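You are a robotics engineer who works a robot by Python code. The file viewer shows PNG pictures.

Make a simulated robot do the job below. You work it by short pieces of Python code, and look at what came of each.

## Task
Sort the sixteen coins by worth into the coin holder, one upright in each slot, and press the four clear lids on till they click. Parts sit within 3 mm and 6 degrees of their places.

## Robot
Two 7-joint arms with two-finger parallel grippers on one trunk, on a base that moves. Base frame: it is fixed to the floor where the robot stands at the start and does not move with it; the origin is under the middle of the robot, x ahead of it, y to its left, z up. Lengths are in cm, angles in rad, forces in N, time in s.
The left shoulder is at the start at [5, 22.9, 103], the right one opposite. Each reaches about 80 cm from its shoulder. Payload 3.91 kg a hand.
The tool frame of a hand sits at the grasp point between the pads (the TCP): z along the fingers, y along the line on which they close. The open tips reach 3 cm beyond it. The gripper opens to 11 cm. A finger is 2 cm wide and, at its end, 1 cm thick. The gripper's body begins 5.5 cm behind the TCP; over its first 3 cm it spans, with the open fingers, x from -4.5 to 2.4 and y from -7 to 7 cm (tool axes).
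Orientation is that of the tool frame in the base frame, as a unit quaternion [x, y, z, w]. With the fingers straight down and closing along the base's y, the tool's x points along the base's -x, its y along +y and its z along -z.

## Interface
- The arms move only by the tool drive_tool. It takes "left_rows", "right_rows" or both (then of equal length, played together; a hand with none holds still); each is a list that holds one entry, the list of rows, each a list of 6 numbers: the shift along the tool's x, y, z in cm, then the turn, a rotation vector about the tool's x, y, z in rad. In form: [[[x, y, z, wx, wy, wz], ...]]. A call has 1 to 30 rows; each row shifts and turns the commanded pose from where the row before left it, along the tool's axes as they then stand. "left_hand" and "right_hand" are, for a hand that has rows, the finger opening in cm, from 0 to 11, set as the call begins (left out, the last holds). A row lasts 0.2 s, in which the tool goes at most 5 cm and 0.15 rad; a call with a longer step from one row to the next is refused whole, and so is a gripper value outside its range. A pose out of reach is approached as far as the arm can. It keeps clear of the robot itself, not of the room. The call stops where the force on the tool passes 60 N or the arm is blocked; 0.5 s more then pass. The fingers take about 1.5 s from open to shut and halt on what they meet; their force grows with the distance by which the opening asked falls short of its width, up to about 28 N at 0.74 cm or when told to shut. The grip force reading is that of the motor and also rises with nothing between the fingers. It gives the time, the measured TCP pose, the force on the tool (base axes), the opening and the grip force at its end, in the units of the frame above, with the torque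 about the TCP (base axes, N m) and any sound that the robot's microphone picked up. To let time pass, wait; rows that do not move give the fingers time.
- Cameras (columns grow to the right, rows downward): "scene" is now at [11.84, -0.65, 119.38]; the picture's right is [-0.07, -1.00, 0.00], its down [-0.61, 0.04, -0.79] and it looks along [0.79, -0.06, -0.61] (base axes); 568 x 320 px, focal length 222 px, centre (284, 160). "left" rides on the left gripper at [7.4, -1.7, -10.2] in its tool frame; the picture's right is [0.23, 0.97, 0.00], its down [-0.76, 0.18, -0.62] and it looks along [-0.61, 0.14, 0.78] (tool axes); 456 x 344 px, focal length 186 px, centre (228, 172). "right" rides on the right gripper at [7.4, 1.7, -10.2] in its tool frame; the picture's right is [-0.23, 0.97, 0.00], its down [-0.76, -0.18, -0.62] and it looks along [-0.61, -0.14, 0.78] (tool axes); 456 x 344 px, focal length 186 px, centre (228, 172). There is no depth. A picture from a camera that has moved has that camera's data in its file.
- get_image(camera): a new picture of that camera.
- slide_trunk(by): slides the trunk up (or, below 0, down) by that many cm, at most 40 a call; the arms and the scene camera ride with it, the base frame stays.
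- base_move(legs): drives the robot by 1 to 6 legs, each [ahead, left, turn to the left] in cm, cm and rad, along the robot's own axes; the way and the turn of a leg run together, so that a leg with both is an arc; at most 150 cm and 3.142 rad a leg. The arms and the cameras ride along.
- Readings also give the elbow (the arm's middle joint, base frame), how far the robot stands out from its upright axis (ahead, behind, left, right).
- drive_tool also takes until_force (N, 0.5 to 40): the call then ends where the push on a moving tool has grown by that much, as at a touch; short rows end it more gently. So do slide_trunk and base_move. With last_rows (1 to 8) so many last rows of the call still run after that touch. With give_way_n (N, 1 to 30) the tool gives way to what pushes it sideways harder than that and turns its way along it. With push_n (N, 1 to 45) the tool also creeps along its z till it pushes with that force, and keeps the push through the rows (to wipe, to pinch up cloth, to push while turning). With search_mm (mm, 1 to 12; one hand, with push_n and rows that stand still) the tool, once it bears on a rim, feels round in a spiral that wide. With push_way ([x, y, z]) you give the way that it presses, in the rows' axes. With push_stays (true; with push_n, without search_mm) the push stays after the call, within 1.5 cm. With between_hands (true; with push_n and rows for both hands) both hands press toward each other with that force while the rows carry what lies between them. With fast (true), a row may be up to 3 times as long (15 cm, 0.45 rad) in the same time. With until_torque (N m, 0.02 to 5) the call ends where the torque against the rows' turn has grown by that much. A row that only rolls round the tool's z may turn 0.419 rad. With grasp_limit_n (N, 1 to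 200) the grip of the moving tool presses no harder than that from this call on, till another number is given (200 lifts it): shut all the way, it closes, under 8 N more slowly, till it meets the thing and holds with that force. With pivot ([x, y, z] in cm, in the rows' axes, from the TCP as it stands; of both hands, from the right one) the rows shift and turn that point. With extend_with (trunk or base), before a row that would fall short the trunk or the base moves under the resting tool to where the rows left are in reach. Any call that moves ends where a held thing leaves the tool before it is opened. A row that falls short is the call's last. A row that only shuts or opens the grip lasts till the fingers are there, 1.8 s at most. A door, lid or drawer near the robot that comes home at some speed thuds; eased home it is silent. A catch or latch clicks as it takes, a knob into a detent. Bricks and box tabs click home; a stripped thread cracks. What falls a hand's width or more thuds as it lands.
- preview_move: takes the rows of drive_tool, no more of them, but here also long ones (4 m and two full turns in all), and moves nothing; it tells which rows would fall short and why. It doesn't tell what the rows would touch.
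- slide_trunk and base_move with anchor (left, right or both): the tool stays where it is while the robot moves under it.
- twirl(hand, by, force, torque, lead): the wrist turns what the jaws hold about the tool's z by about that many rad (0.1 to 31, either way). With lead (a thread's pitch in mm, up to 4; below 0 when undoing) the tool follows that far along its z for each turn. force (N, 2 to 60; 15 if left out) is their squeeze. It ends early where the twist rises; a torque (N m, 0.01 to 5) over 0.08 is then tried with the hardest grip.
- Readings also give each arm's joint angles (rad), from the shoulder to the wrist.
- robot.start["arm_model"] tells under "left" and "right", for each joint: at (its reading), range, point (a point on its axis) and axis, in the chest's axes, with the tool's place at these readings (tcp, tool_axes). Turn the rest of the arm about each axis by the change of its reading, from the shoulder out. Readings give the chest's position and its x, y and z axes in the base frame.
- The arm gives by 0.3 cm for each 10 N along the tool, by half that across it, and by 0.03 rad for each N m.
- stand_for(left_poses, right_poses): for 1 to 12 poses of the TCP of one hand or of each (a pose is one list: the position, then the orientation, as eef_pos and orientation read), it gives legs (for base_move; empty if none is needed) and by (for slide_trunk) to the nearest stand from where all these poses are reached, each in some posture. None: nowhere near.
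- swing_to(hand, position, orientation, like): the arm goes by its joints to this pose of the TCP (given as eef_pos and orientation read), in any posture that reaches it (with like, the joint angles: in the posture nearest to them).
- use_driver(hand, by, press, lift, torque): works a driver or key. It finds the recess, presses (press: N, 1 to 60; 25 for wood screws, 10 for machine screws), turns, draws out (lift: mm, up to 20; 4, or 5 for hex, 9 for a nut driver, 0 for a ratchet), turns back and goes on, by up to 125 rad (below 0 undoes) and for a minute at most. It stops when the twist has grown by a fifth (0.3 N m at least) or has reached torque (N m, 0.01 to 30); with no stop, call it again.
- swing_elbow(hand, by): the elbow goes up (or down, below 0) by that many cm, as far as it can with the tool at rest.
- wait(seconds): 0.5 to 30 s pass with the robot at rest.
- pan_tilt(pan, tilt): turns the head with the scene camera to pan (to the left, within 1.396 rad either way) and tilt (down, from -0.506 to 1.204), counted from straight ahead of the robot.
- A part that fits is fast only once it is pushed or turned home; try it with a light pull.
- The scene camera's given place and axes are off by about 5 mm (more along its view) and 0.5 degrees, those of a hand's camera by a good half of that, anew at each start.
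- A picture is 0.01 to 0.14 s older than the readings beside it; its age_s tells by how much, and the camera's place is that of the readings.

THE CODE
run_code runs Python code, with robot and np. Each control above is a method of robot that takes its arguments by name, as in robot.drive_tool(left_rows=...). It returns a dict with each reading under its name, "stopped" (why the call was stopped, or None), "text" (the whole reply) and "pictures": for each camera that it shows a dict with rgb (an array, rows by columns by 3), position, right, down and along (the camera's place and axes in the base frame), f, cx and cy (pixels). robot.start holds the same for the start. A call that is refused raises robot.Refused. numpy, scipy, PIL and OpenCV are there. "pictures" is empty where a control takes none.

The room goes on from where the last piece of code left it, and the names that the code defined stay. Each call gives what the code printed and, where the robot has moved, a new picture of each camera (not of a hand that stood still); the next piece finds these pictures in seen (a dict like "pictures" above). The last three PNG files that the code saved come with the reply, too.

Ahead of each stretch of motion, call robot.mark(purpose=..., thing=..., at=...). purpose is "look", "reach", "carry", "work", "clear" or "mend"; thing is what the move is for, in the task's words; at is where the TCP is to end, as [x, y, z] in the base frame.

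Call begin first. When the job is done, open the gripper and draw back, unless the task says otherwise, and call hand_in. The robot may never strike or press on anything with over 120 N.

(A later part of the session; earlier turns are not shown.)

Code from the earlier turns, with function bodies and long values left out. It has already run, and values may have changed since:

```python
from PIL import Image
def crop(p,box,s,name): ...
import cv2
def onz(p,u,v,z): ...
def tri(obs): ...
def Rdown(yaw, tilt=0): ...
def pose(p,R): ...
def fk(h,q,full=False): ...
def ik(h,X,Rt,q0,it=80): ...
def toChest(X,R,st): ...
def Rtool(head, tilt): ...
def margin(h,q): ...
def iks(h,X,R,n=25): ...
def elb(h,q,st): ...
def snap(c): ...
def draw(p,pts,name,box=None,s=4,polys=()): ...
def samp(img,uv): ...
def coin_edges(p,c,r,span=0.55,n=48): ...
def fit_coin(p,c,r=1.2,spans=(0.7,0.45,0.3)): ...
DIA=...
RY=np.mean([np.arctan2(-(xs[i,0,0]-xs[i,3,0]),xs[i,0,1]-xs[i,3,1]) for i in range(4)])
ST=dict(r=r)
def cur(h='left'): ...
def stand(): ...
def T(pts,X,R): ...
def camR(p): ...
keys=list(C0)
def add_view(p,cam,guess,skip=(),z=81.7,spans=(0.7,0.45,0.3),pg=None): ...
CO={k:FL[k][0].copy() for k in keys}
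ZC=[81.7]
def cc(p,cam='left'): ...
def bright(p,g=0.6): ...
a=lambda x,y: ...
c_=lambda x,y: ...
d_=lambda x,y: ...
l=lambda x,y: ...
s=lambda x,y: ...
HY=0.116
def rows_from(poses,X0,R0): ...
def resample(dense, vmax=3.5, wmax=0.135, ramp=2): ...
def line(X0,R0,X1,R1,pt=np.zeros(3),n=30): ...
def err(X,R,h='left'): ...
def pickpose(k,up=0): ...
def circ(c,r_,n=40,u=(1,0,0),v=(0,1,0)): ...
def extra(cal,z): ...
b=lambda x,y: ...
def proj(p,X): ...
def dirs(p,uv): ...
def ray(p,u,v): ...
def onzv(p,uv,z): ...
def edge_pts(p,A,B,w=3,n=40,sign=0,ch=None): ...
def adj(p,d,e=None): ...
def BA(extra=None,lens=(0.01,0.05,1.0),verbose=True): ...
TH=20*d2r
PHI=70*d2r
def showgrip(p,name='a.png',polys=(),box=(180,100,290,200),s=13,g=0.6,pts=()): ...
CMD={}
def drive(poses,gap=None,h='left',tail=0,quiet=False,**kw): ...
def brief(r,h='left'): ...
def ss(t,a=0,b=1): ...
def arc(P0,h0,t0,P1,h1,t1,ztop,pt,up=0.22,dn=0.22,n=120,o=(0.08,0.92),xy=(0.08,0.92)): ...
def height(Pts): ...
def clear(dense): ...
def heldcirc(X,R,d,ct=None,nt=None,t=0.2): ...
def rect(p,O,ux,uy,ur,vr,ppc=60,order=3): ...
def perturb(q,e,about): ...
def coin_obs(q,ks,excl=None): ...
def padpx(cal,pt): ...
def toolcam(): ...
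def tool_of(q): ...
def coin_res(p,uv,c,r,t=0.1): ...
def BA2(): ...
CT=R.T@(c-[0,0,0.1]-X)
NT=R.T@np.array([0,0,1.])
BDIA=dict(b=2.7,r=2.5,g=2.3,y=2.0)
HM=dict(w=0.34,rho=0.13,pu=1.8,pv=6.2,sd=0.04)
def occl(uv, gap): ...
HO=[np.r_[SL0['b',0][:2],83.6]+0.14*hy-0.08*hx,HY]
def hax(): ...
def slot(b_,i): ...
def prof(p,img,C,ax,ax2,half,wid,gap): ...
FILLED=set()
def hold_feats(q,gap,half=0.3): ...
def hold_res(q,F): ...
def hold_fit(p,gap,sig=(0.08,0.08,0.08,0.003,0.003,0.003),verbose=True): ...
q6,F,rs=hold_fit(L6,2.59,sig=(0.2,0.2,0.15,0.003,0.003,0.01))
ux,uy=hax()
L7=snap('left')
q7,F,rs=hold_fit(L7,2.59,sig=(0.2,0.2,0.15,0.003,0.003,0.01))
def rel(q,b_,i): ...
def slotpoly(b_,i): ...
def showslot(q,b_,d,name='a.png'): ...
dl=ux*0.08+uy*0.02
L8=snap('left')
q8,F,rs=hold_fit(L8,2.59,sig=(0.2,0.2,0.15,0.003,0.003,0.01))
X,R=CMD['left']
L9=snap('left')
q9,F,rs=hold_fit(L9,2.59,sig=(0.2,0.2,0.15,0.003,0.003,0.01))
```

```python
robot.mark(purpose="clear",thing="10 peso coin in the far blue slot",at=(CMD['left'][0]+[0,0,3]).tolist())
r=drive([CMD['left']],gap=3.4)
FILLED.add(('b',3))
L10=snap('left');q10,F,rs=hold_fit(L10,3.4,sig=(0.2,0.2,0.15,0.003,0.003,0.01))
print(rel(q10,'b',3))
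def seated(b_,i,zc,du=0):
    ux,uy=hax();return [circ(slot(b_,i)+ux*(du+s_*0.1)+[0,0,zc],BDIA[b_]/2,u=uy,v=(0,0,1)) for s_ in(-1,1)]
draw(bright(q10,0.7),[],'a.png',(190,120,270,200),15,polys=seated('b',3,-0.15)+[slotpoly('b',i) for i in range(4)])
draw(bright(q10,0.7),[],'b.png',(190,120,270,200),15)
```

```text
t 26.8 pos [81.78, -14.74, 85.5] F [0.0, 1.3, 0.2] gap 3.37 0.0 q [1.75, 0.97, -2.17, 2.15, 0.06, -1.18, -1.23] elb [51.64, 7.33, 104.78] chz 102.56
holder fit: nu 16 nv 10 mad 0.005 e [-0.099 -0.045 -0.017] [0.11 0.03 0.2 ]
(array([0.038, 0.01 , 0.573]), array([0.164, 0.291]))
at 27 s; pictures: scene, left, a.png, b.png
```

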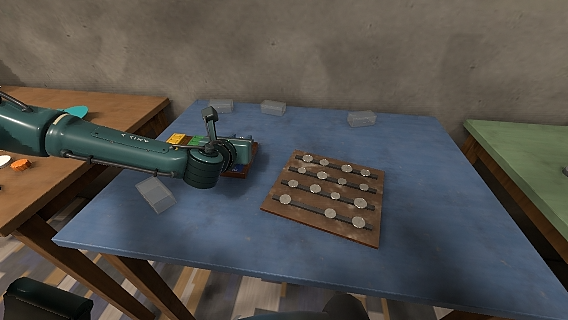

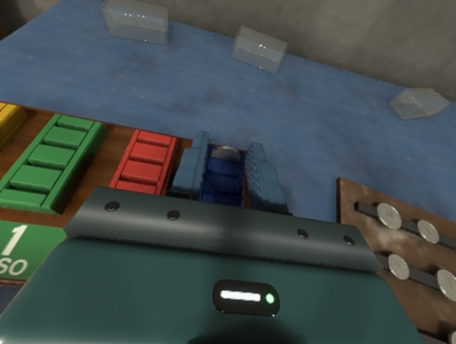

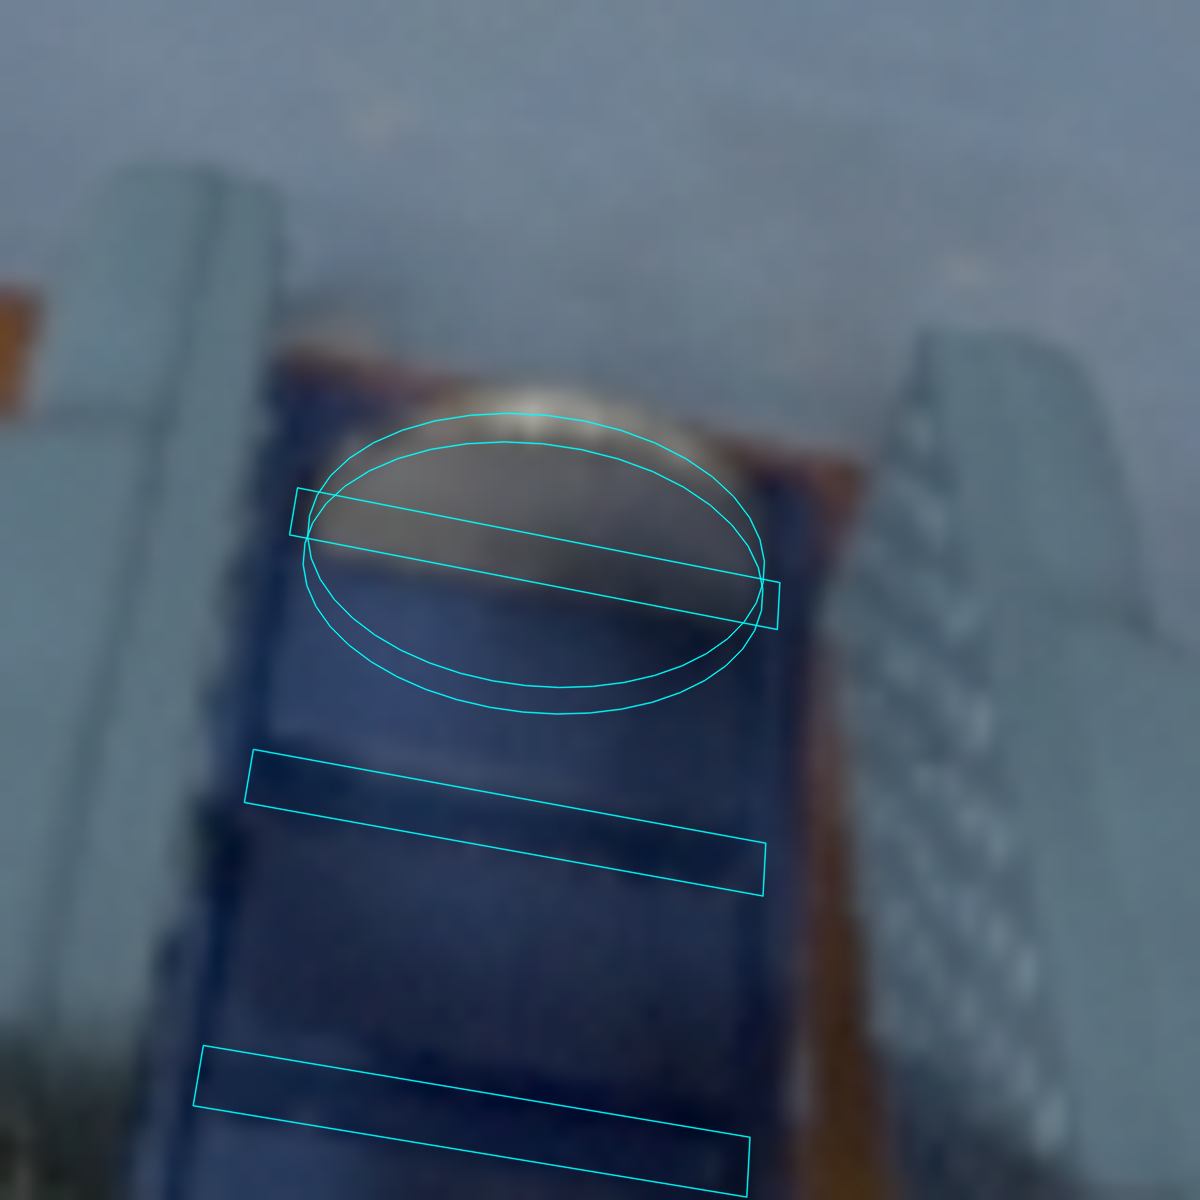

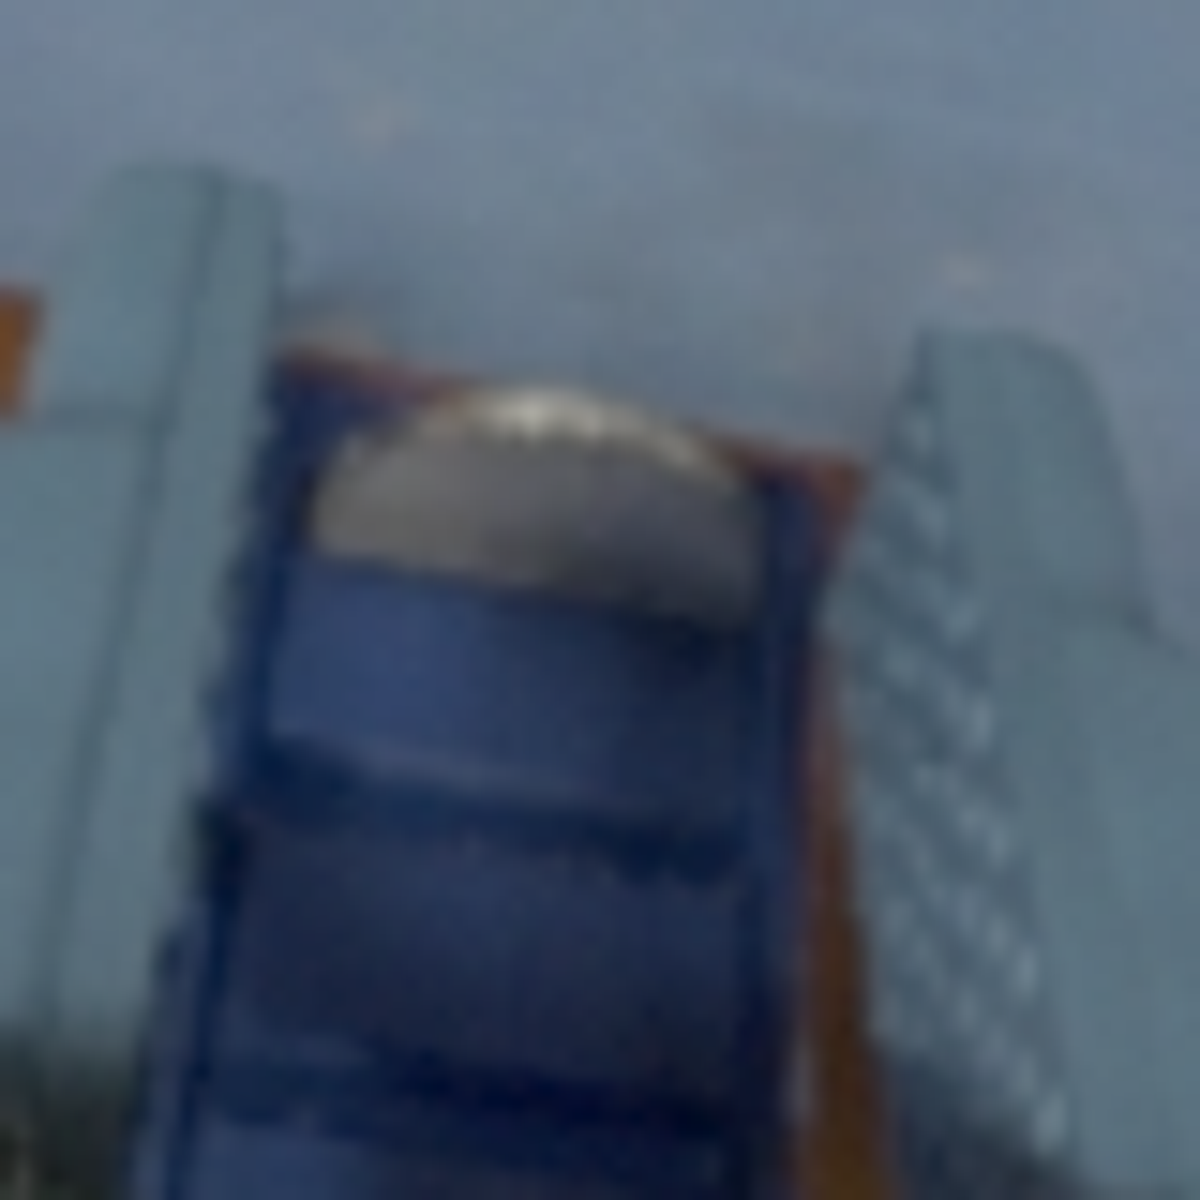

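```python
THK={2.7:0.205,2.5:0.22,2.3:0.205,2.0:0.165}
LEFT=[k_ for k_ in keys if k_!=(0,1)]
OFF=dict(h=tool_of(q10)[0]-CMD['left'][0],r=np.array([-0.15,-0.05,0.05]))
print(OFF)
ST['ht']=(HY,PHI)
CPM=np.array([-0.555,0,2.88])   # where the coin's middle should lie in the fitted tool frame
ST['pt']=CT.copy()
def goto_coin(k):
    X,R=CMD['left'];h0,t0=ST['ht']
    P1=CO[k]+[0,0,-0.1+2.0]-OFF['r']
    dense=arc(X+R@CPM,h0,t0,P1,np.pi/2+RY,-TH,88.3,CPM,up=0.13,dn=0.2)
    poses=resample(dense);c=clear(dense[8:])
    assert c[0]>0.4,c
    pv=robot.preview_move(left_rows=[rows_from(poses,*CMD['left'])])['text']
    assert pv.startswith('every row'),pv
    robot.mark(purpose="reach",thing="%s coin"%NAME[DIA[k]],at=(poses[-1][0]-[0,0,2]).tolist())
    r=drive(poses,quiet=True);ST['ht']=(np.pi/2+RY,-TH)
    assert not r['stopped']
    p=snap('left');q=cc(p);X,R=tool_of(q)
    c,rr,uv,m=fit_coin(q,CO[k],DIA[k]/2,(0.5,0.35,0.3))
    print('hover',k,'fit',c[:2]-CO[k][:2],'d %.2f m %.3f'%(2*rr,m),'tool-cmd',X-CMD['left'][0])
    assert abs(2*rr-DIA[k])<0.16 and np.linalg.norm(c-CO[k])<0.4
    ST['hov']=(q,X,R,c);return q,c
NAME={2.7:'10 peso',2.5:'5 peso',2.3:'1 peso',2.0:'25 cent'}
def grab(k):
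    q,X,R,c=ST['hov'];Xc,Rc=CMD['left']
    d=c-[0,0,0.1]-(X+R@CPM);print('  to go',d)
    assert np.linalg.norm(d[:2])<0.6 and -2.5<d[2]<-1.6
    H=-d[2];dl=np.r_[d[:2],0]
    zs=[0.3,0.75,1.2,H-0.45,H-0.22,H-0.06,H+0.08,H+0.2,H+0.32]
    r=drive([(Xc+dl*min(1,(i+1)/2)+[0,0,-z],Rc) for i,z in enumerate(zs)],until_force=2.5,quiet=True)
    touched=bool(r['stopped'])
    r=drive([CMD['left']],gap=0,grasp_limit_n=9)
    p=snap('left');q=cc(p);X,R=tool_of(q)
    c,rr,uv,m=fit_coin(q,np.r_[(X+R@CPM)[:2],ZC[0]],DIA[k]/2,(0.4,0.3))
    ct=R.T@(c-[0,0,0.1]-X)
    print('  touched',touched,'corner',T([1,0,3],X,R)[2].round(2),'ct',ct,'d %.2f'%(2*rr),'gap',r['left_finger_gap'])
    ST['grab']=(q,ct,touched);return q,ct
k=(0,0)
q,c=goto_coin(k)
draw(bright(q,0.7),[],'a.png',(130,40,400,200),6,polys=[circ(c,DIA[k]/2)]+[circ(CO[k_],DIA[k_]/2) for k_ in LEFT if k_!=k])
draw(snap('scene'),[],'b.png',(135,125,270,190),11)
```

```text
{'h': array([-0.255, -0.156,  0.046]), 'r': array([-0.15, -0.05,  0.05])}
hover (0, 0) fit [-0.069 -0.078] d 2.47 m 0.016 tool-cmd [-0.229 -0.073  0.149]
at 31 s; pictures: scene, left, a.png, b.png
```

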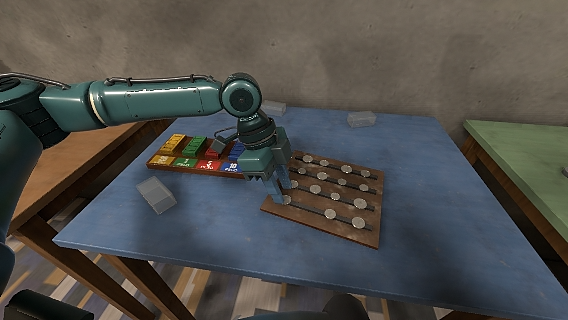

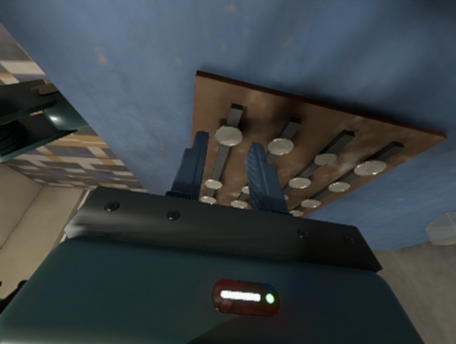

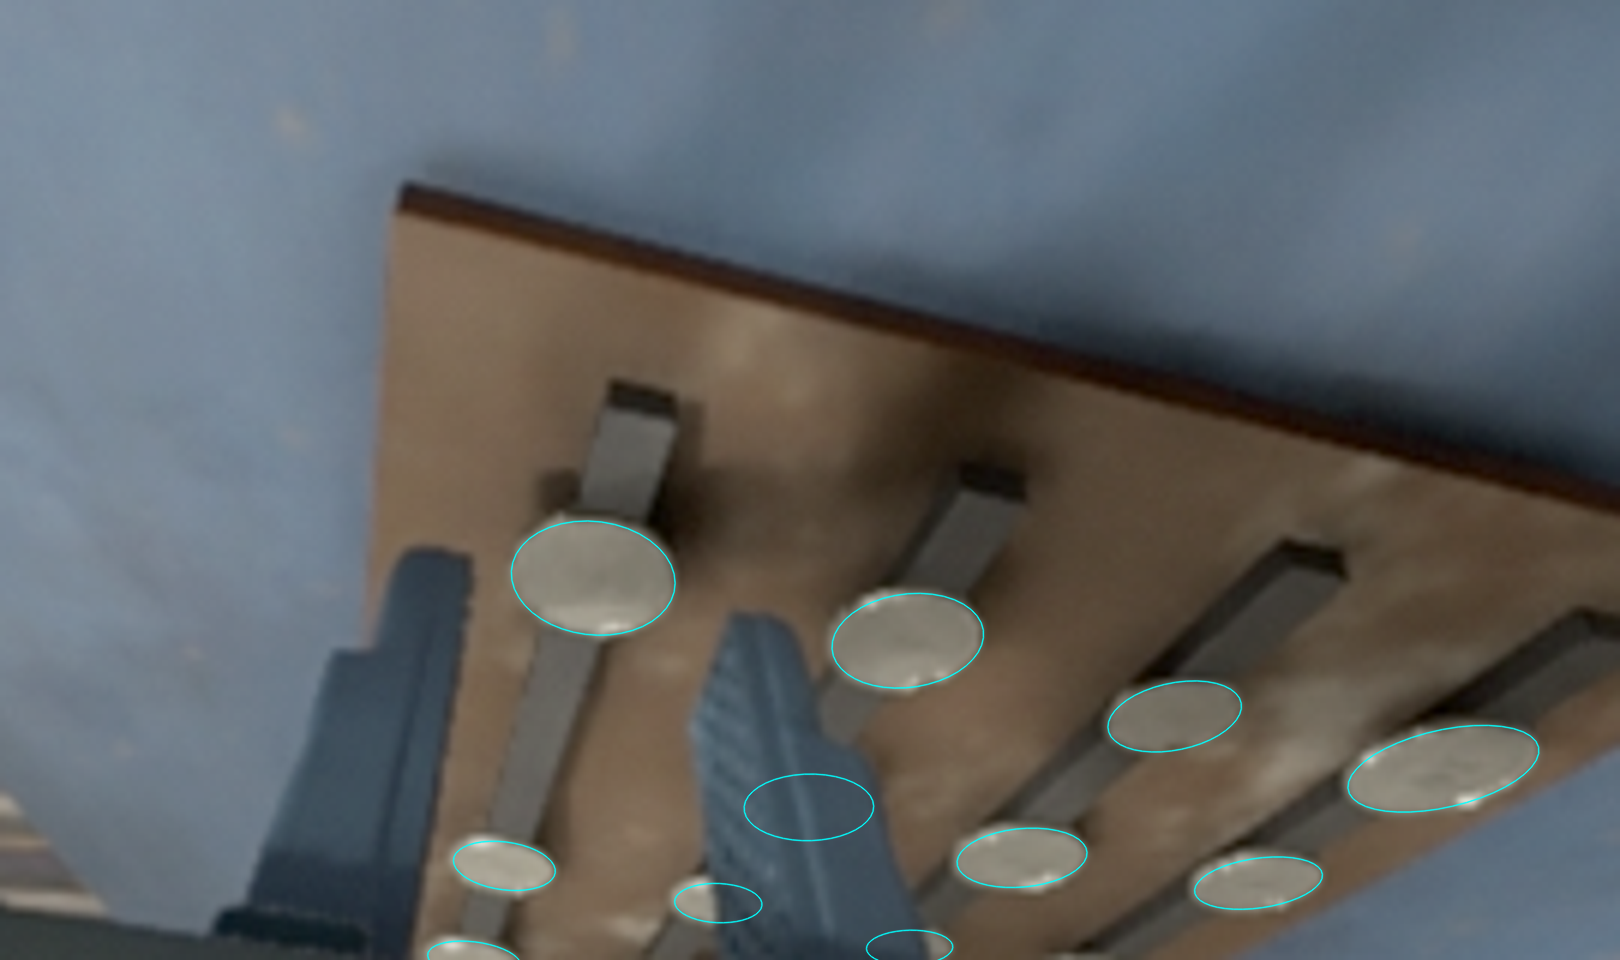

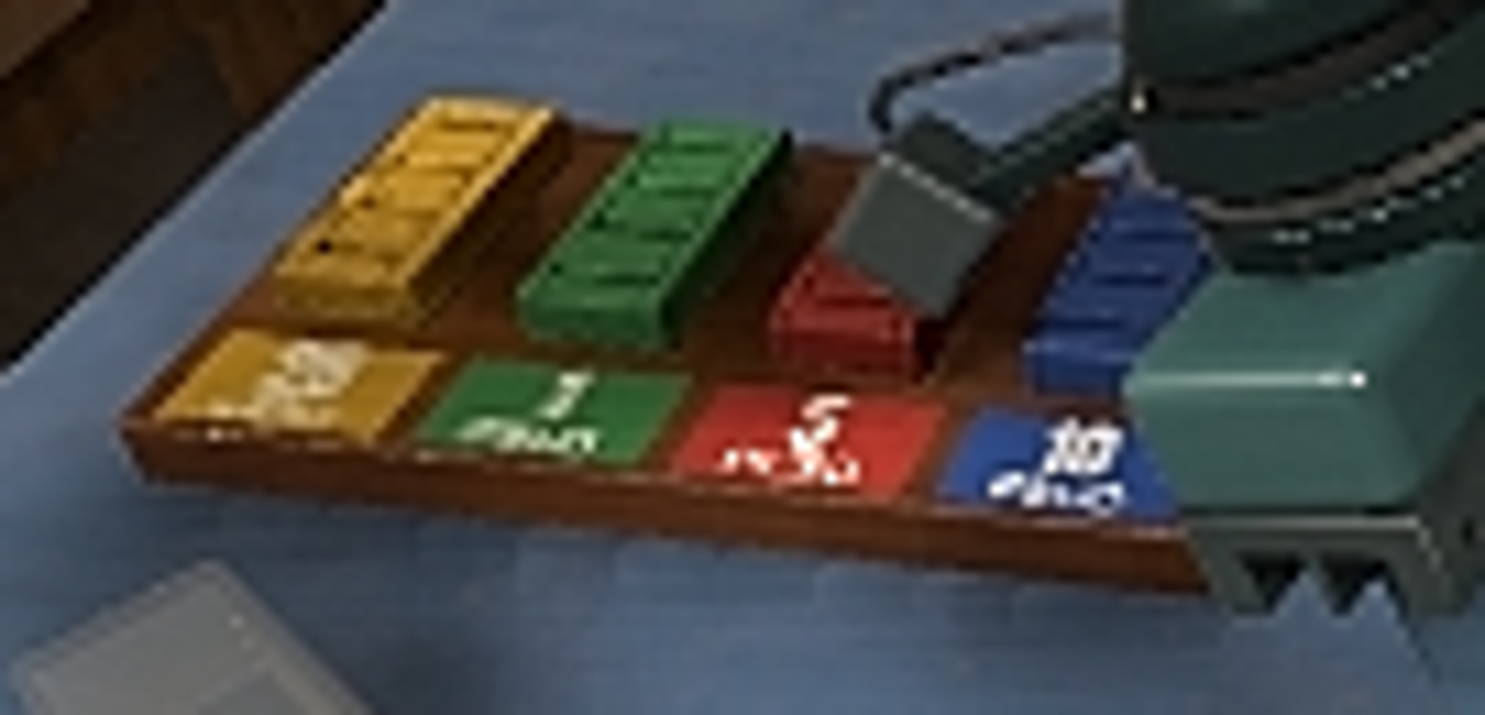

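```python
NC=[-2.39]
def inhand(k):
    global CT,NT
    q,ct,touched=ST['grab'];X,R=tool_of(q)
    NT=(CMD['left'][1].T@np.array([0,0,1.]))*0.5+0.5*(R.T@np.array([0,0,1.]));NT/=np.linalg.norm(NT)
    o=toolcam()['position'];dv=ct-o;nc=NC[0]+(THK[DIA[k]]-0.205)/2
    CT=o+dv*(nc-NT@o)/(NT@dv)
    print('  CT',CT,'model plane',(NT@ct).round(3),'d2',((3-CT[2])*np.sin(TH)+(1+CT[0])*np.cos(TH)).round(2))
def goto_slot(k,b_,i,phi=None,hov=0.5):
    phi=phi or PHI;X,R=CMD['left'];h0,t0=ST['ht'];d=DIA[k];assert BDIA[b_]==d
    P1=slot(b_,i)+[0,0,d/2+hov]-OFF['h']
    dense=arc(X+R@CT,h0,t0,P1,HY,phi,88.5,CT,up=0.15,dn=0.14,o=(0.08,0.88),xy=(0.08,0.88))
    poses=resample(dense);c=clear(dense)
    assert c[0]>0.5,c
    pv=robot.preview_move(left_rows=[rows_from(poses,*CMD['left'])])['text']
    assert pv.startswith('every row'),pv
    robot.mark(purpose="carry",thing="%s coin to its slot"%NAME[d],at=(poses[-1][0]-[0,0,1.1]).tolist())
    r=drive(poses,tail=1);ST['ht']=(HY,phi);LEFT.remove(k)
    assert not r['stopped'] and abs(r['left_finger_gap']-(d-0.11))<0.12
    return look_slot(b_,i)
def look_slot(b_,i):
    p=snap('left');q,F,rs=hold_fit(p,ST['r']['left_finger_gap'],sig=(0.15,0.15,0.12,0.003,0.003,0.005))
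    d,a=rel(q,b_,i);print('  rel',d,a,'tool-cmd',tool_of(q)[0]-CMD['left'][0]);ST['sl']=(q,d,a,F,rs);return q
def tile(qs,name='a.png',box=(190,120,270,190),s=8):
    ims=[]
    for q,polys in qs:
        draw(bright(q,0.7),[],'/tmp/t.png',box,s,polys=polys);ims.append(np.array(Image.open('/tmp/t.png')))
    while len(ims)%3 and len(ims)>3: ims.append(ims[0]*0)
    Image.fromarray(np.vstack([np.hstack(ims[j:j+3]) for j in range(0,len(ims),3)])).save(name)
k=(0,0)
qg,ct=grab(k);inhand(k)
assert ST['grab'][2] and abs(ST['r']['left_finger_gap']-(DIA[k]-0.11))<0.1
q=goto_slot(k,'r',3)
tile([(qg,heldcirc(*tool_of(qg),DIA[k])),(q,heldcirc(*tool_of(q),DIA[k])+[slotpoly('r',i) for i in range(4)]),(q,[])])
```

```text
to go [ 0.018 -0.066 -2.093]
t 33.2 pos [69.55, -29.19, 83.96] F [-0.7, -0.5, -0.4] gap 3.37 0.1 q [1.57, 0.79, -1.6, 1.95, 1.75, -1.25, -0.58] elb [56.26, 3.68, 102.62] chz 102.76
   ["stopped in row 8 (left hand): the force on the tool changed by as much as was asked; the commanded pose now lies on the row's line, as far along as the tool got"]
t 34.2 pos [69.55, -29.2, 83.96] F [0.6, -0.6, 0.4] gap 2.42 7.6 q [1.57, 0.79, -1.6, 1.95, 1.74, -1.25, -0.57] elb [56.26, 3.68, 102.62] chz 102.76
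  touched True corner 80.84 ct [-0.537  0.029  2.861] d 2.39 gap 2.42
  CT [-0.426  0.006  2.687] model plane -2.509 d2 0.65
t 38.6 pos [81.26, -8.55, 86.56] F [-0.5, 0.3, -0.2] gap 2.41 7.7 q [1.69, 1.21, -2.06, 2.15, 0.03, -1.01, -1.39] elb [45.85, 11.26, 103.41] chz 103.03
holder fit: nu 15 nv 13 mad 0.005 e [-0.079 -0.111 -0.052] [-0.    0.02  0.13]
  rel [-0.087  0.019  1.731] [0.161 0.427] tool-cmd [-0.336 -0.158  0.038]
at 39 s; pictures: scene, left, t.png, a.png
```

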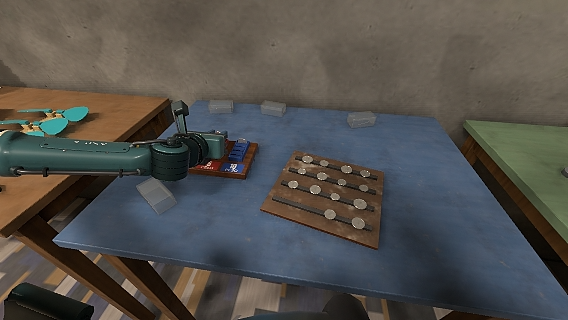

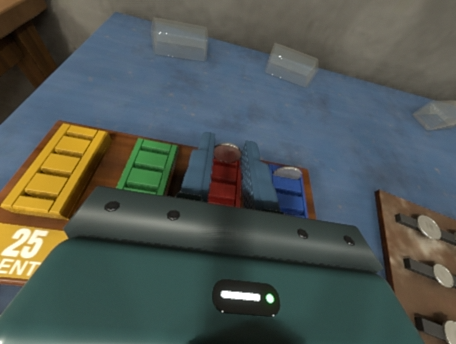

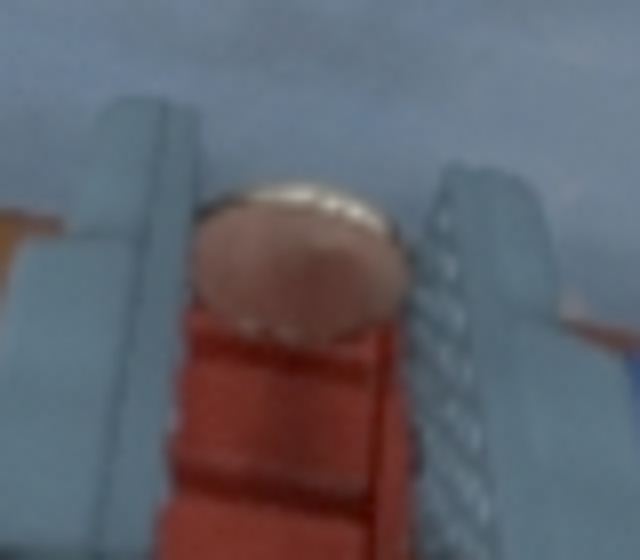

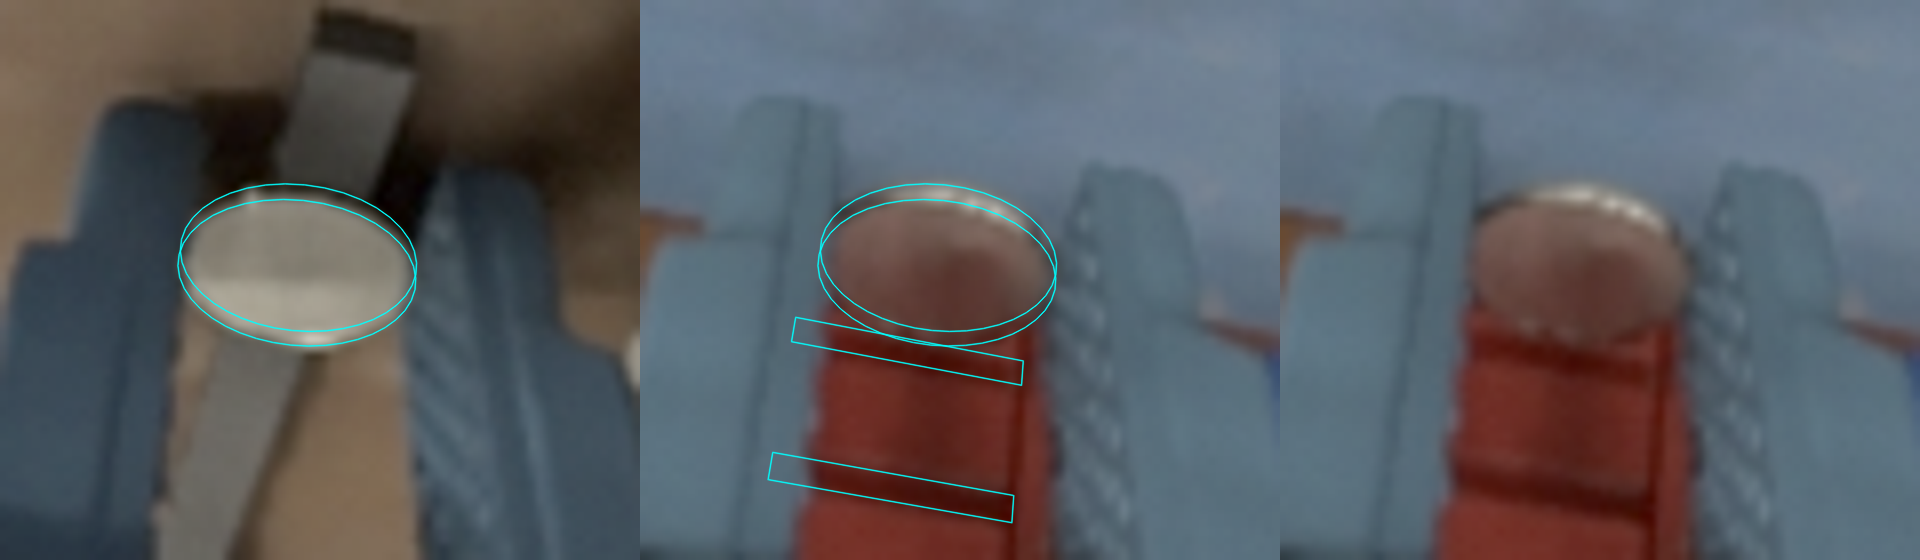

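```python
def draw(p,pts,name,box=None,s=4,polys=()):
    box=box or (0,0,p['rgb'].shape[1],p['rgb'].shape[0])
    im=np.array(Image.fromarray(p['rgb']).crop(box).resize(((box[2]-box[0])*s,(box[3]-box[1])*s),Image.BICUBIC))
    f=lambda uv:np.round((np.array(uv)-box[:2])*s*16-8).astype(np.int32)
    for X in pts: cv2.circle(im,tuple(int(a) for a in f(proj(p,X))),32,(255,0,255),-1,cv2.LINE_AA,4)
    for Pl in polys: cv2.polylines(im,[f(proj(p,np.array(Pl)))],True,(0,255,255),1,cv2.LINE_AA,4)
    if name: Image.fromarray(im).save(name)
    return im
def tile(qs,name='a.png',box=(195,125,265,185),s=8):
    ims=[draw(bright(q,0.7),[],None,box,s,polys=polys) for q,polys in qs]
    while len(ims)%3 and len(ims)>3: ims.append(ims[0]*0)
    Image.fromarray(np.vstack([np.hstack(ims[j:j+3]) for j in range(0,len(ims),3)])).save(name)
def insert(k,b_,i,du=0):
    q,d,a,F,rs=ST['sl'];X,R=tool_of(q);Xc,Rc=CMD['left'];ux,uy=hax()
    assert abs(d[0])<0.35 and abs(d[1])<0.45,d
    OFF['h']=0.5*OFF['h']+0.5*(X-Xc)
    H=T([-1,0,3],X,R)[2]-HO[0][2]-0.07;dl=-ux*(d[0]-du)-uy*d[1]
    n=int(np.ceil((H-0.25)/0.16));zs=[0.1]+list(np.linspace(0.25,H,n+1))
    r=drive([(Xc+dl*(0.8 if j==0 else 1)+[0,0,-z],Rc) for j,z in enumerate(zs)],until_force=2.5,tail=1)
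    q=look_slot(b_,i);print('  corner over top',(T([-1,0,3],*tool_of(q))[2]-HO[0][2]).round(2),'depth',(DIA[k]/2-ST['sl'][1][2]).round(2))
    return q
def release(k,b_,i):
    robot.mark(purpose="clear",thing="%s coin in its slot"%NAME[DIA[k]],at=CMD['left'][0].tolist())
    r=drive([CMD['left']],gap=3.4,quiet=True);FILLED.add((b_,i))
    return cc(snap('left'))
qh=q;qi=insert(k,'r',3)
tile([(qh,[]),(qi,heldcirc(*tool_of(qi),DIA[k])),(qi,[])])
```

```text
t 40.4 pos [81.15, -8.51, 85.76] F [0.1, 0.0, -0.8] gap 2.41 7.5 q [1.66, 1.2, -2.06, 2.14, 0.0, -1.01, -1.36] elb [46.25, 11.39, 103.55] chz 103.03
holder fit: nu 18 nv 12 mad 0.004 e [-0.17  -0.062  0.033] [0.06 0.05 0.06]
  rel [-0.055 -0.004  0.819] [0.249 0.437] tool-cmd [-0.389 -0.172  0.14 ]
  corner over top 0.17 depth 0.43
at 40 s; pictures: scene, left, a.png
```

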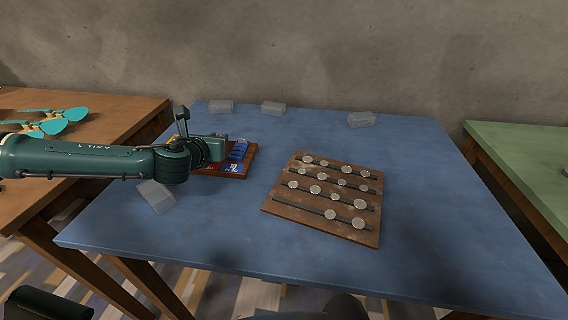

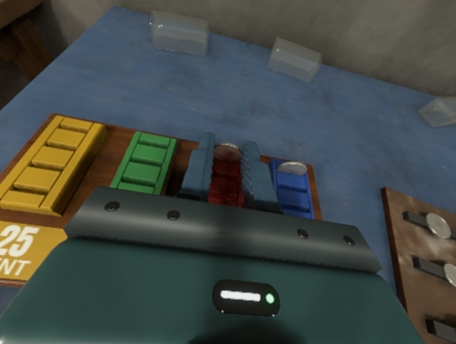

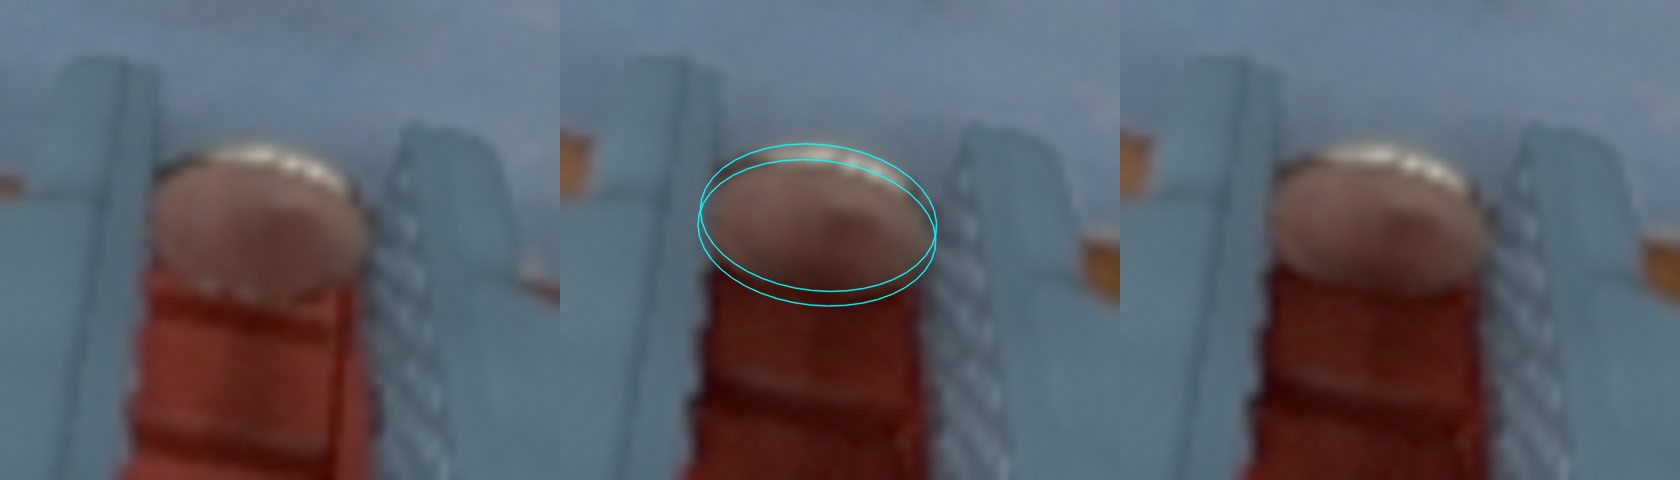

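```python
def insert(k,b_,i,du=0.02):
    q,d,a,F,rs=ST['sl'];X,R=tool_of(q);Xc,Rc=CMD['left'];ux,uy=hax()
    assert abs(d[0])<0.35 and abs(d[1])<0.45,d
    OFF['h']=0.5*OFF['h']+0.5*(X-Xc)
    H=T([-1,0,3],X,R)[2]-HO[0][2]+0.0;dl=-ux*(d[0]-du)-uy*d[1]
    n=int(np.ceil((H-0.25)/0.17));zs=[0.1]+list(np.linspace(0.25,H,n+1))
    r=drive([(Xc+dl*(0.9 if j==0 else 1)+[0,0,-z],Rc) for j,z in enumerate(zs)],until_force=2.5,tail=1)
    q=look_slot(b_,i);print('  corner over top',(T([-1,0,3],*tool_of(q))[2]-HO[0][2]).round(2),'depth',(DIA[k]/2-ST['sl'][1][2]).round(2))
    return q
def cycle(k,b_,i,prev=None,phi=None,do_insert=True):
    tl=[]
    try:
        if prev: tl.append((release(*prev),[]))
        q,c=goto_coin(k);OFF['r']=0.6*OFF['r']+0.4*(tool_of(q)[0]-CMD['left'][0]);tl.append((q,[circ(c,DIA[k]/2)]))
        qg,ct=grab(k);inhand(k);tl.append((qg,heldcirc(*tool_of(qg),DIA[k])))
        assert ST['grab'][2] and abs(ST['r']['left_finger_gap']-(DIA[k]-0.1))<0.1 and -0.72<CT[0]<-0.22
        q=goto_slot(k,b_,i,phi);tl.append((q,heldcirc(*tool_of(q),DIA[k])));tl.append((q,[]))
        if do_insert:
            assert len(ST['sl'][3])>=8
            q=insert(k,b_,i);tl.append((q,[]))
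    finally:
        if tl: tile(tl)
cycle((0,2),'g',3,prev=((0,0),'r',3))
```

```text
hover (0, 2) fit [0.009 0.192] d 2.23 m 0.020 tool-cmd [-0.183 -0.084  0.014]
  to go [ 0.051  0.229 -1.966]
t 47.6 pos [68.54, -38.71, 83.98] F [-0.7, 0.5, 0.6] gap 3.39 0.0 q [1.52, 0.52, -1.53, 1.89, 1.65, -1.27, -0.35] elb [60.91, -3.01, 100.92] chz 102.46
   ["stopped in row 9 (left hand): the force on the tool changed by as much as was asked; the commanded pose now lies on the row's line, as far along as the tool got"]
t 48.9 pos [68.53, -38.67, 83.98] F [-0.2, 0.5, -0.9] gap 2.24 8.1 q [1.52, 0.52, -1.53, 1.89, 1.65, -1.27, -0.35] elb [60.93, -3.18, 100.83] chz 102.46
  touched True corner 80.83 ct [-0.762  0.035  2.951] d 2.17 gap 2.24
  CT [-0.652  0.012  2.782] model plane -2.511 d2 0.4
t 53.2 pos [80.46, -2.22, 86.85] F [0.7, -0.1, 0.1] gap 2.24 8.3 q [1.63, 1.4, -1.96, 2.12, 0.04, -0.81, -1.5] elb [40.03, 13.11, 102.51] chz 102.48
holder fit: nu 8 nv 9 mad 0.004 e [-0.165 -0.007  0.061] [0.08 0.02 0.06]
  rel [-0.104  0.104  1.719] [ 0.129 -0.001] tool-cmd [-0.408 -0.08   0.112]
t 55.6 pos [80.69, -2.47, 85.59] F [-1.4, -0.1, 0.4] gap 2.24 8.1 q [1.6, 1.39, -1.97, 2.1, -0.01, -0.81, -1.46] elb [40.32, 12.98, 101.7] chz 102.48
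holder fit: nu 14 nv 8 mad 0.006 e [-0.139 -0.11  -0.028] [0.06 0.03 0.06]
  rel [ 0.032 -0.026  0.442] [ 0.114 -0.001] tool-cmd [-0.393 -0.102  0.153]
  corner over top 0.04 depth 0.71
at 56 s; pictures: scene, left, a.png
```

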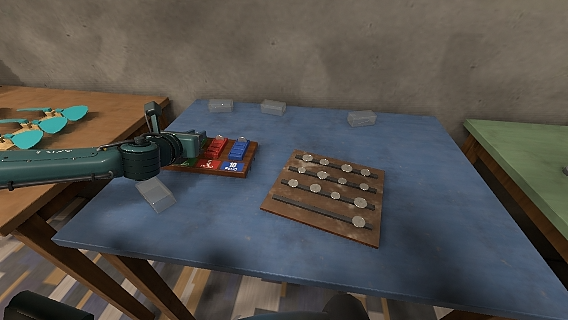

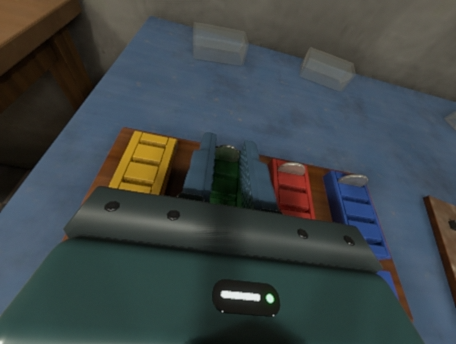

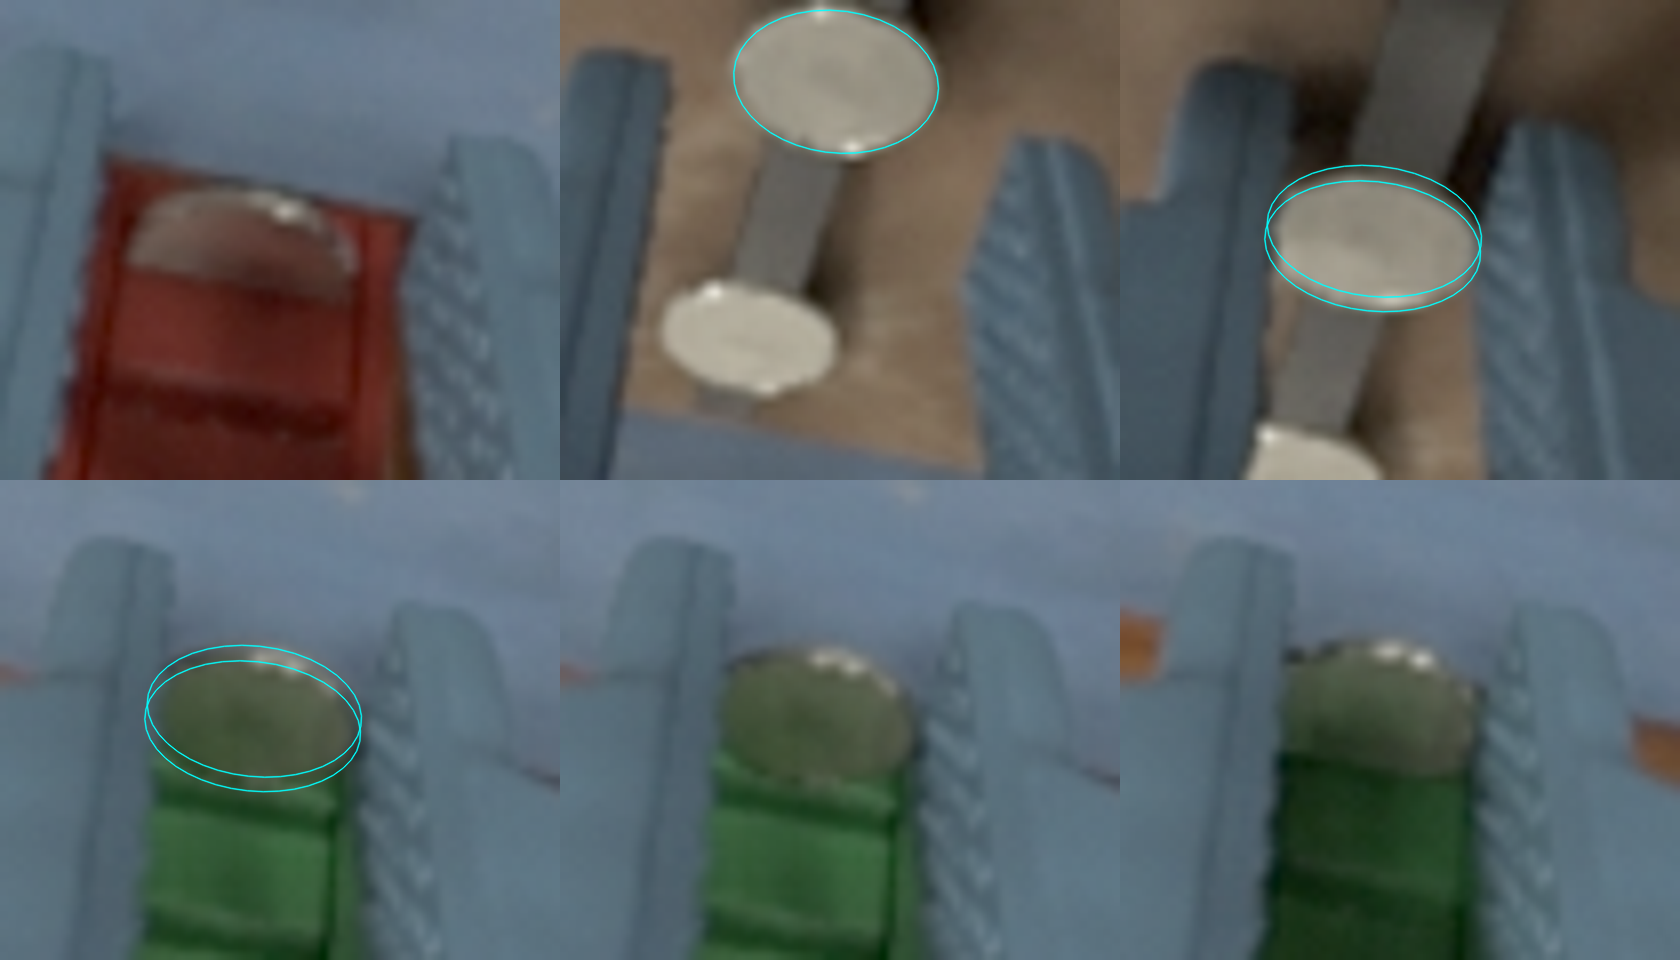

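```python
def grab(k):
    q,X,R,c=ST['hov'];Xc,Rc=CMD['left']
    dv=c-[0,0,0.1]-(X+R@CPM);dk=CO[k]-[0,0,0.1]-(Xc+OFF['r']+Rc@CPM);d=0.35*dv+0.65*dk;d[0]=0.7*dv[0]+0.3*dk[0];print('  to go',d,dv)
    assert np.linalg.norm(dv[:2])<0.6 and -2.5<d[2]<-1.6
    H=-d[2];dl=np.r_[d[:2],0]
    zs=[0.35,0.82,1.28,H-0.35,H-0.12,H+0.04,H+0.18,H+0.31,H+0.44,H+0.55]
    r=drive([(Xc+dl*min(1,(i+1)/2)+[0,0,-z],Rc) for i,z in enumerate(zs)],until_force=2.5,quiet=True)
    touched=bool(r['stopped'])
    r=drive([CMD['left']],gap=0,grasp_limit_n=9,quiet=True)
    p=snap('left');q=cc(p);X,R=tool_of(q)
    c,rr,uv,m=fit_coin(q,np.r_[(X+R@CPM)[:2],ZC[0]],DIA[k]/2,(0.4,0.3))
    ct=R.T@(c-[0,0,0.1]-X)
    print('  touched',touched,'corner',T([1,0,3],X,R)[2].round(2),'ct',ct,'d %.2f'%(2*rr),'gap',r['left_finger_gap'],r['left_grasp_force'])
    ST['grab']=(q,ct,touched);return q,ct
OFF['r']=np.array([-0.19,-0.08,0.1])
cycle((2,0),'y',3,prev=((0,2),'g',3))
```

```text
hover (2, 0) fit [ 0.166 -0.055] d 1.93 m 0.018 tool-cmd [-0.069 -0.152  0.093]
  to go [ 0.015  0.022 -1.994] [ 0.043  0.008 -1.987]
t 62.9 pos [79.47, -30.62, 83.99] F [0.0, 0.7, 0.7] gap 3.42 0.1 q [1.51, 0.57, -1.51, 1.49, 1.77, -1.36, -0.81] elb [60.33, -2.02, 101.15] chz 102.42
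   ["stopped in row 8 (left hand): the force on the tool changed by as much as was asked; the commanded pose now lies on the row's line, as far along as the tool got"]
  touched True corner 80.83 ct [-0.654  0.036  2.897] d 1.87 gap 1.9 7.8
  CT [-0.573  0.019  2.77 ] model plane -2.502 d2 0.48
t 68.6 pos [79.66, 3.71, 86.48] F [0.2, -0.6, 0.2] gap 1.9 7.1 q [1.59, 1.54, -1.91, 2.04, 0.07, -0.6, -1.59] elb [35.61, 13.46, 101.8] chz 102.31
holder fit: nu 14 nv 11 mad 0.005 e [-0.263 -0.068 -0.018] [-0.02  0.06 -0.07]
  rel [-0.159 -0.06   1.433] [-0.088  0.387] tool-cmd [-0.495 -0.201  0.022]
t 70.3 pos [79.91, 3.87, 86.1] F [0.3, -0.3, 0.7] gap 1.9 7.7 q [1.58, 1.53, -1.91, 2.02, 0.05, -0.59, -1.57] elb [36.3, 13.64, 101.53] chz 102.3
   ["stopped in row 6 (left hand): the force on the tool changed by as much as was asked; the commanded pose now lies on the row's line, as far along as the tool got"]
holder fit: nu 13 nv 9 mad 0.004 e [-0.208  0.036  0.03 ] [-0.01  0.04 -0.06]
  rel [0.171 0.048 0.995] [-0.076  0.427] tool-cmd [-0.35  -0.135 -0.007]
  corner over top 0.51 depth 0.01
at 70 s; pictures: scene, left, a.png
```

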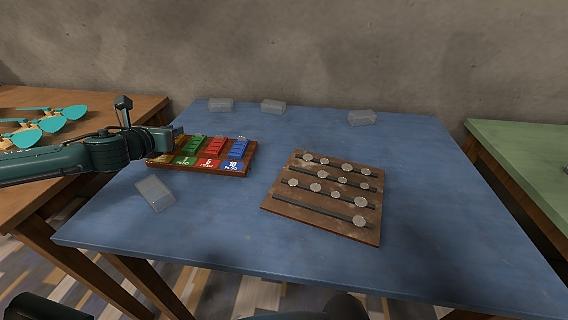

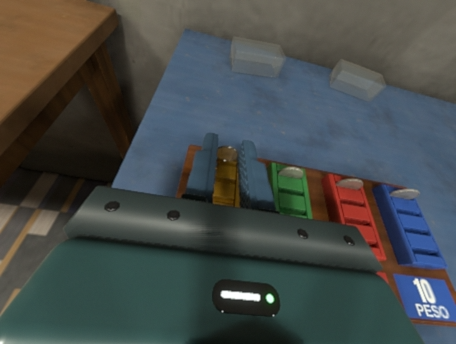

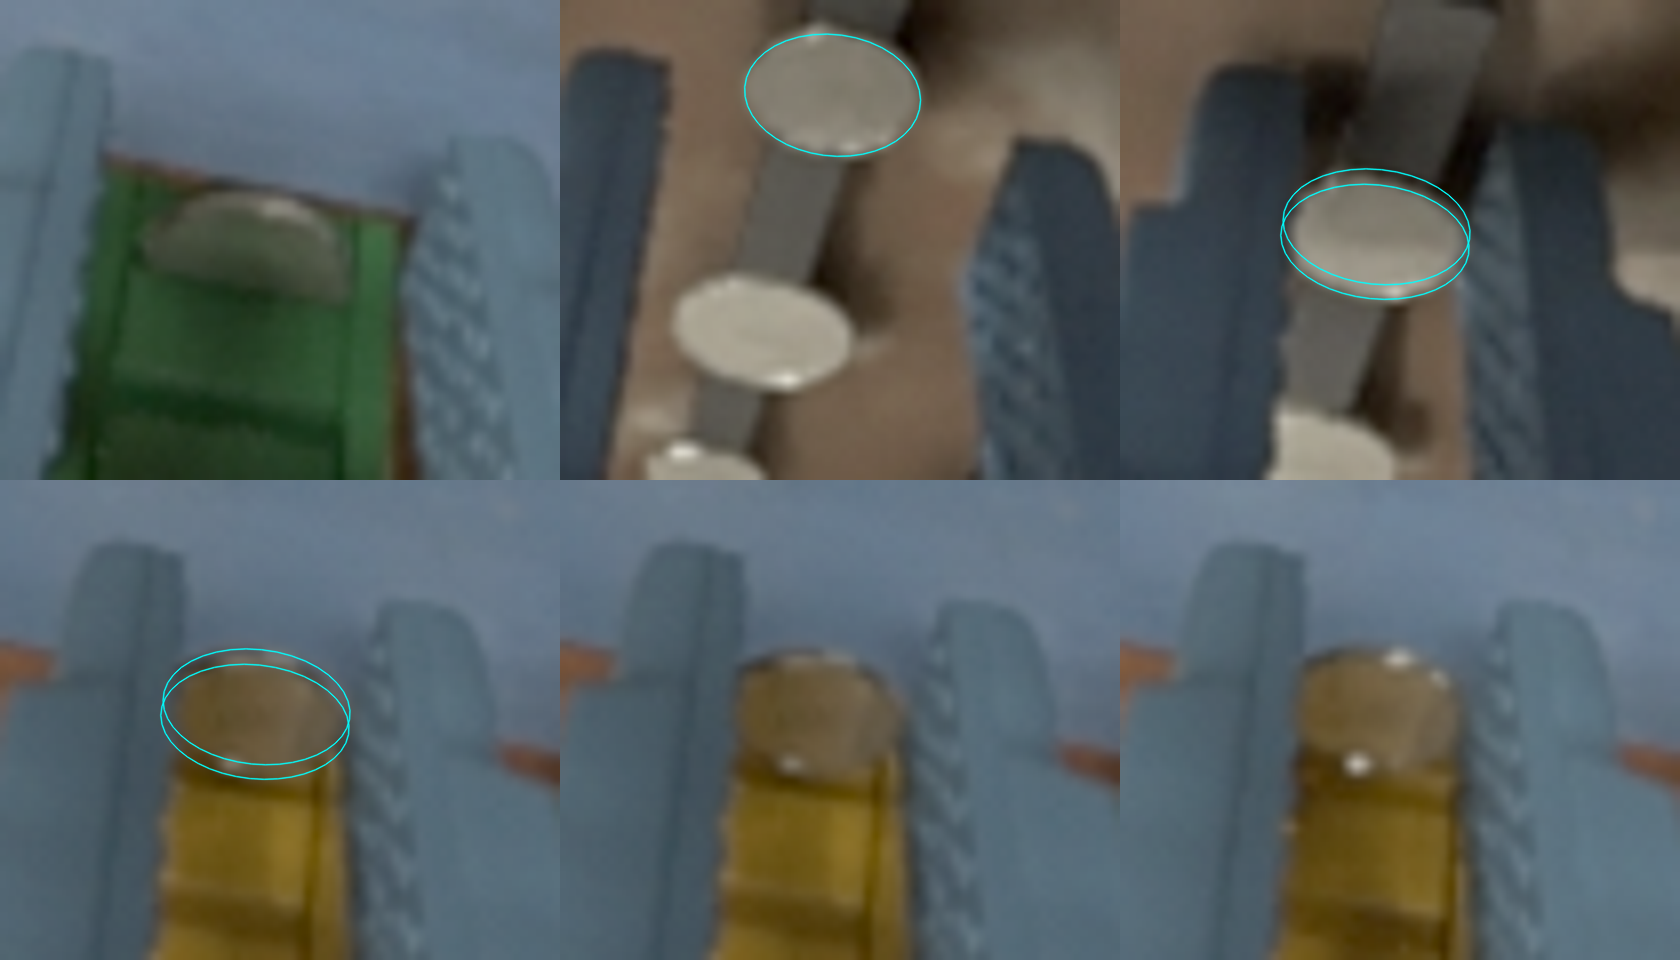

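```python
k=(2,0)
robot.mark(purpose="mend",thing="25 cent coin that met the slot's edge",at=(CMD['left'][0]+[-0.17,-0.05,-0.45]).tolist())
Xc,Rc=CMD['left'];ux,uy=hax()
r=drive([(Xc+[0,0,0.2],Rc),(Xc+[0,0,0.22]-ux*0.17-uy*0.04,Rc)],tail=1)
q=look_slot('y',3)
tile([(q,heldcirc(*tool_of(q),2.0)+[slotpoly('y',3)]),(q,[])],s=12)
```

```text
t 71.0 pos [79.9, 3.76, 86.32] F [0.7, -0.1, 0.3] gap 1.9 7.5 q [1.58, 1.54, -1.9, 2.02, 0.07, -0.59, -1.58] elb [36.0, 13.87, 101.88] chz 102.31
holder fit: nu 13 nv 10 mad 0.005 e [-0.177 -0.199  0.059] [-0.07 -0.01  0.04]
  rel [0.069 0.058 1.252] [-0.06   0.392] tool-cmd [-0.289 -0.078  0.029]
at 71 s; pictures: scene, a.png
```

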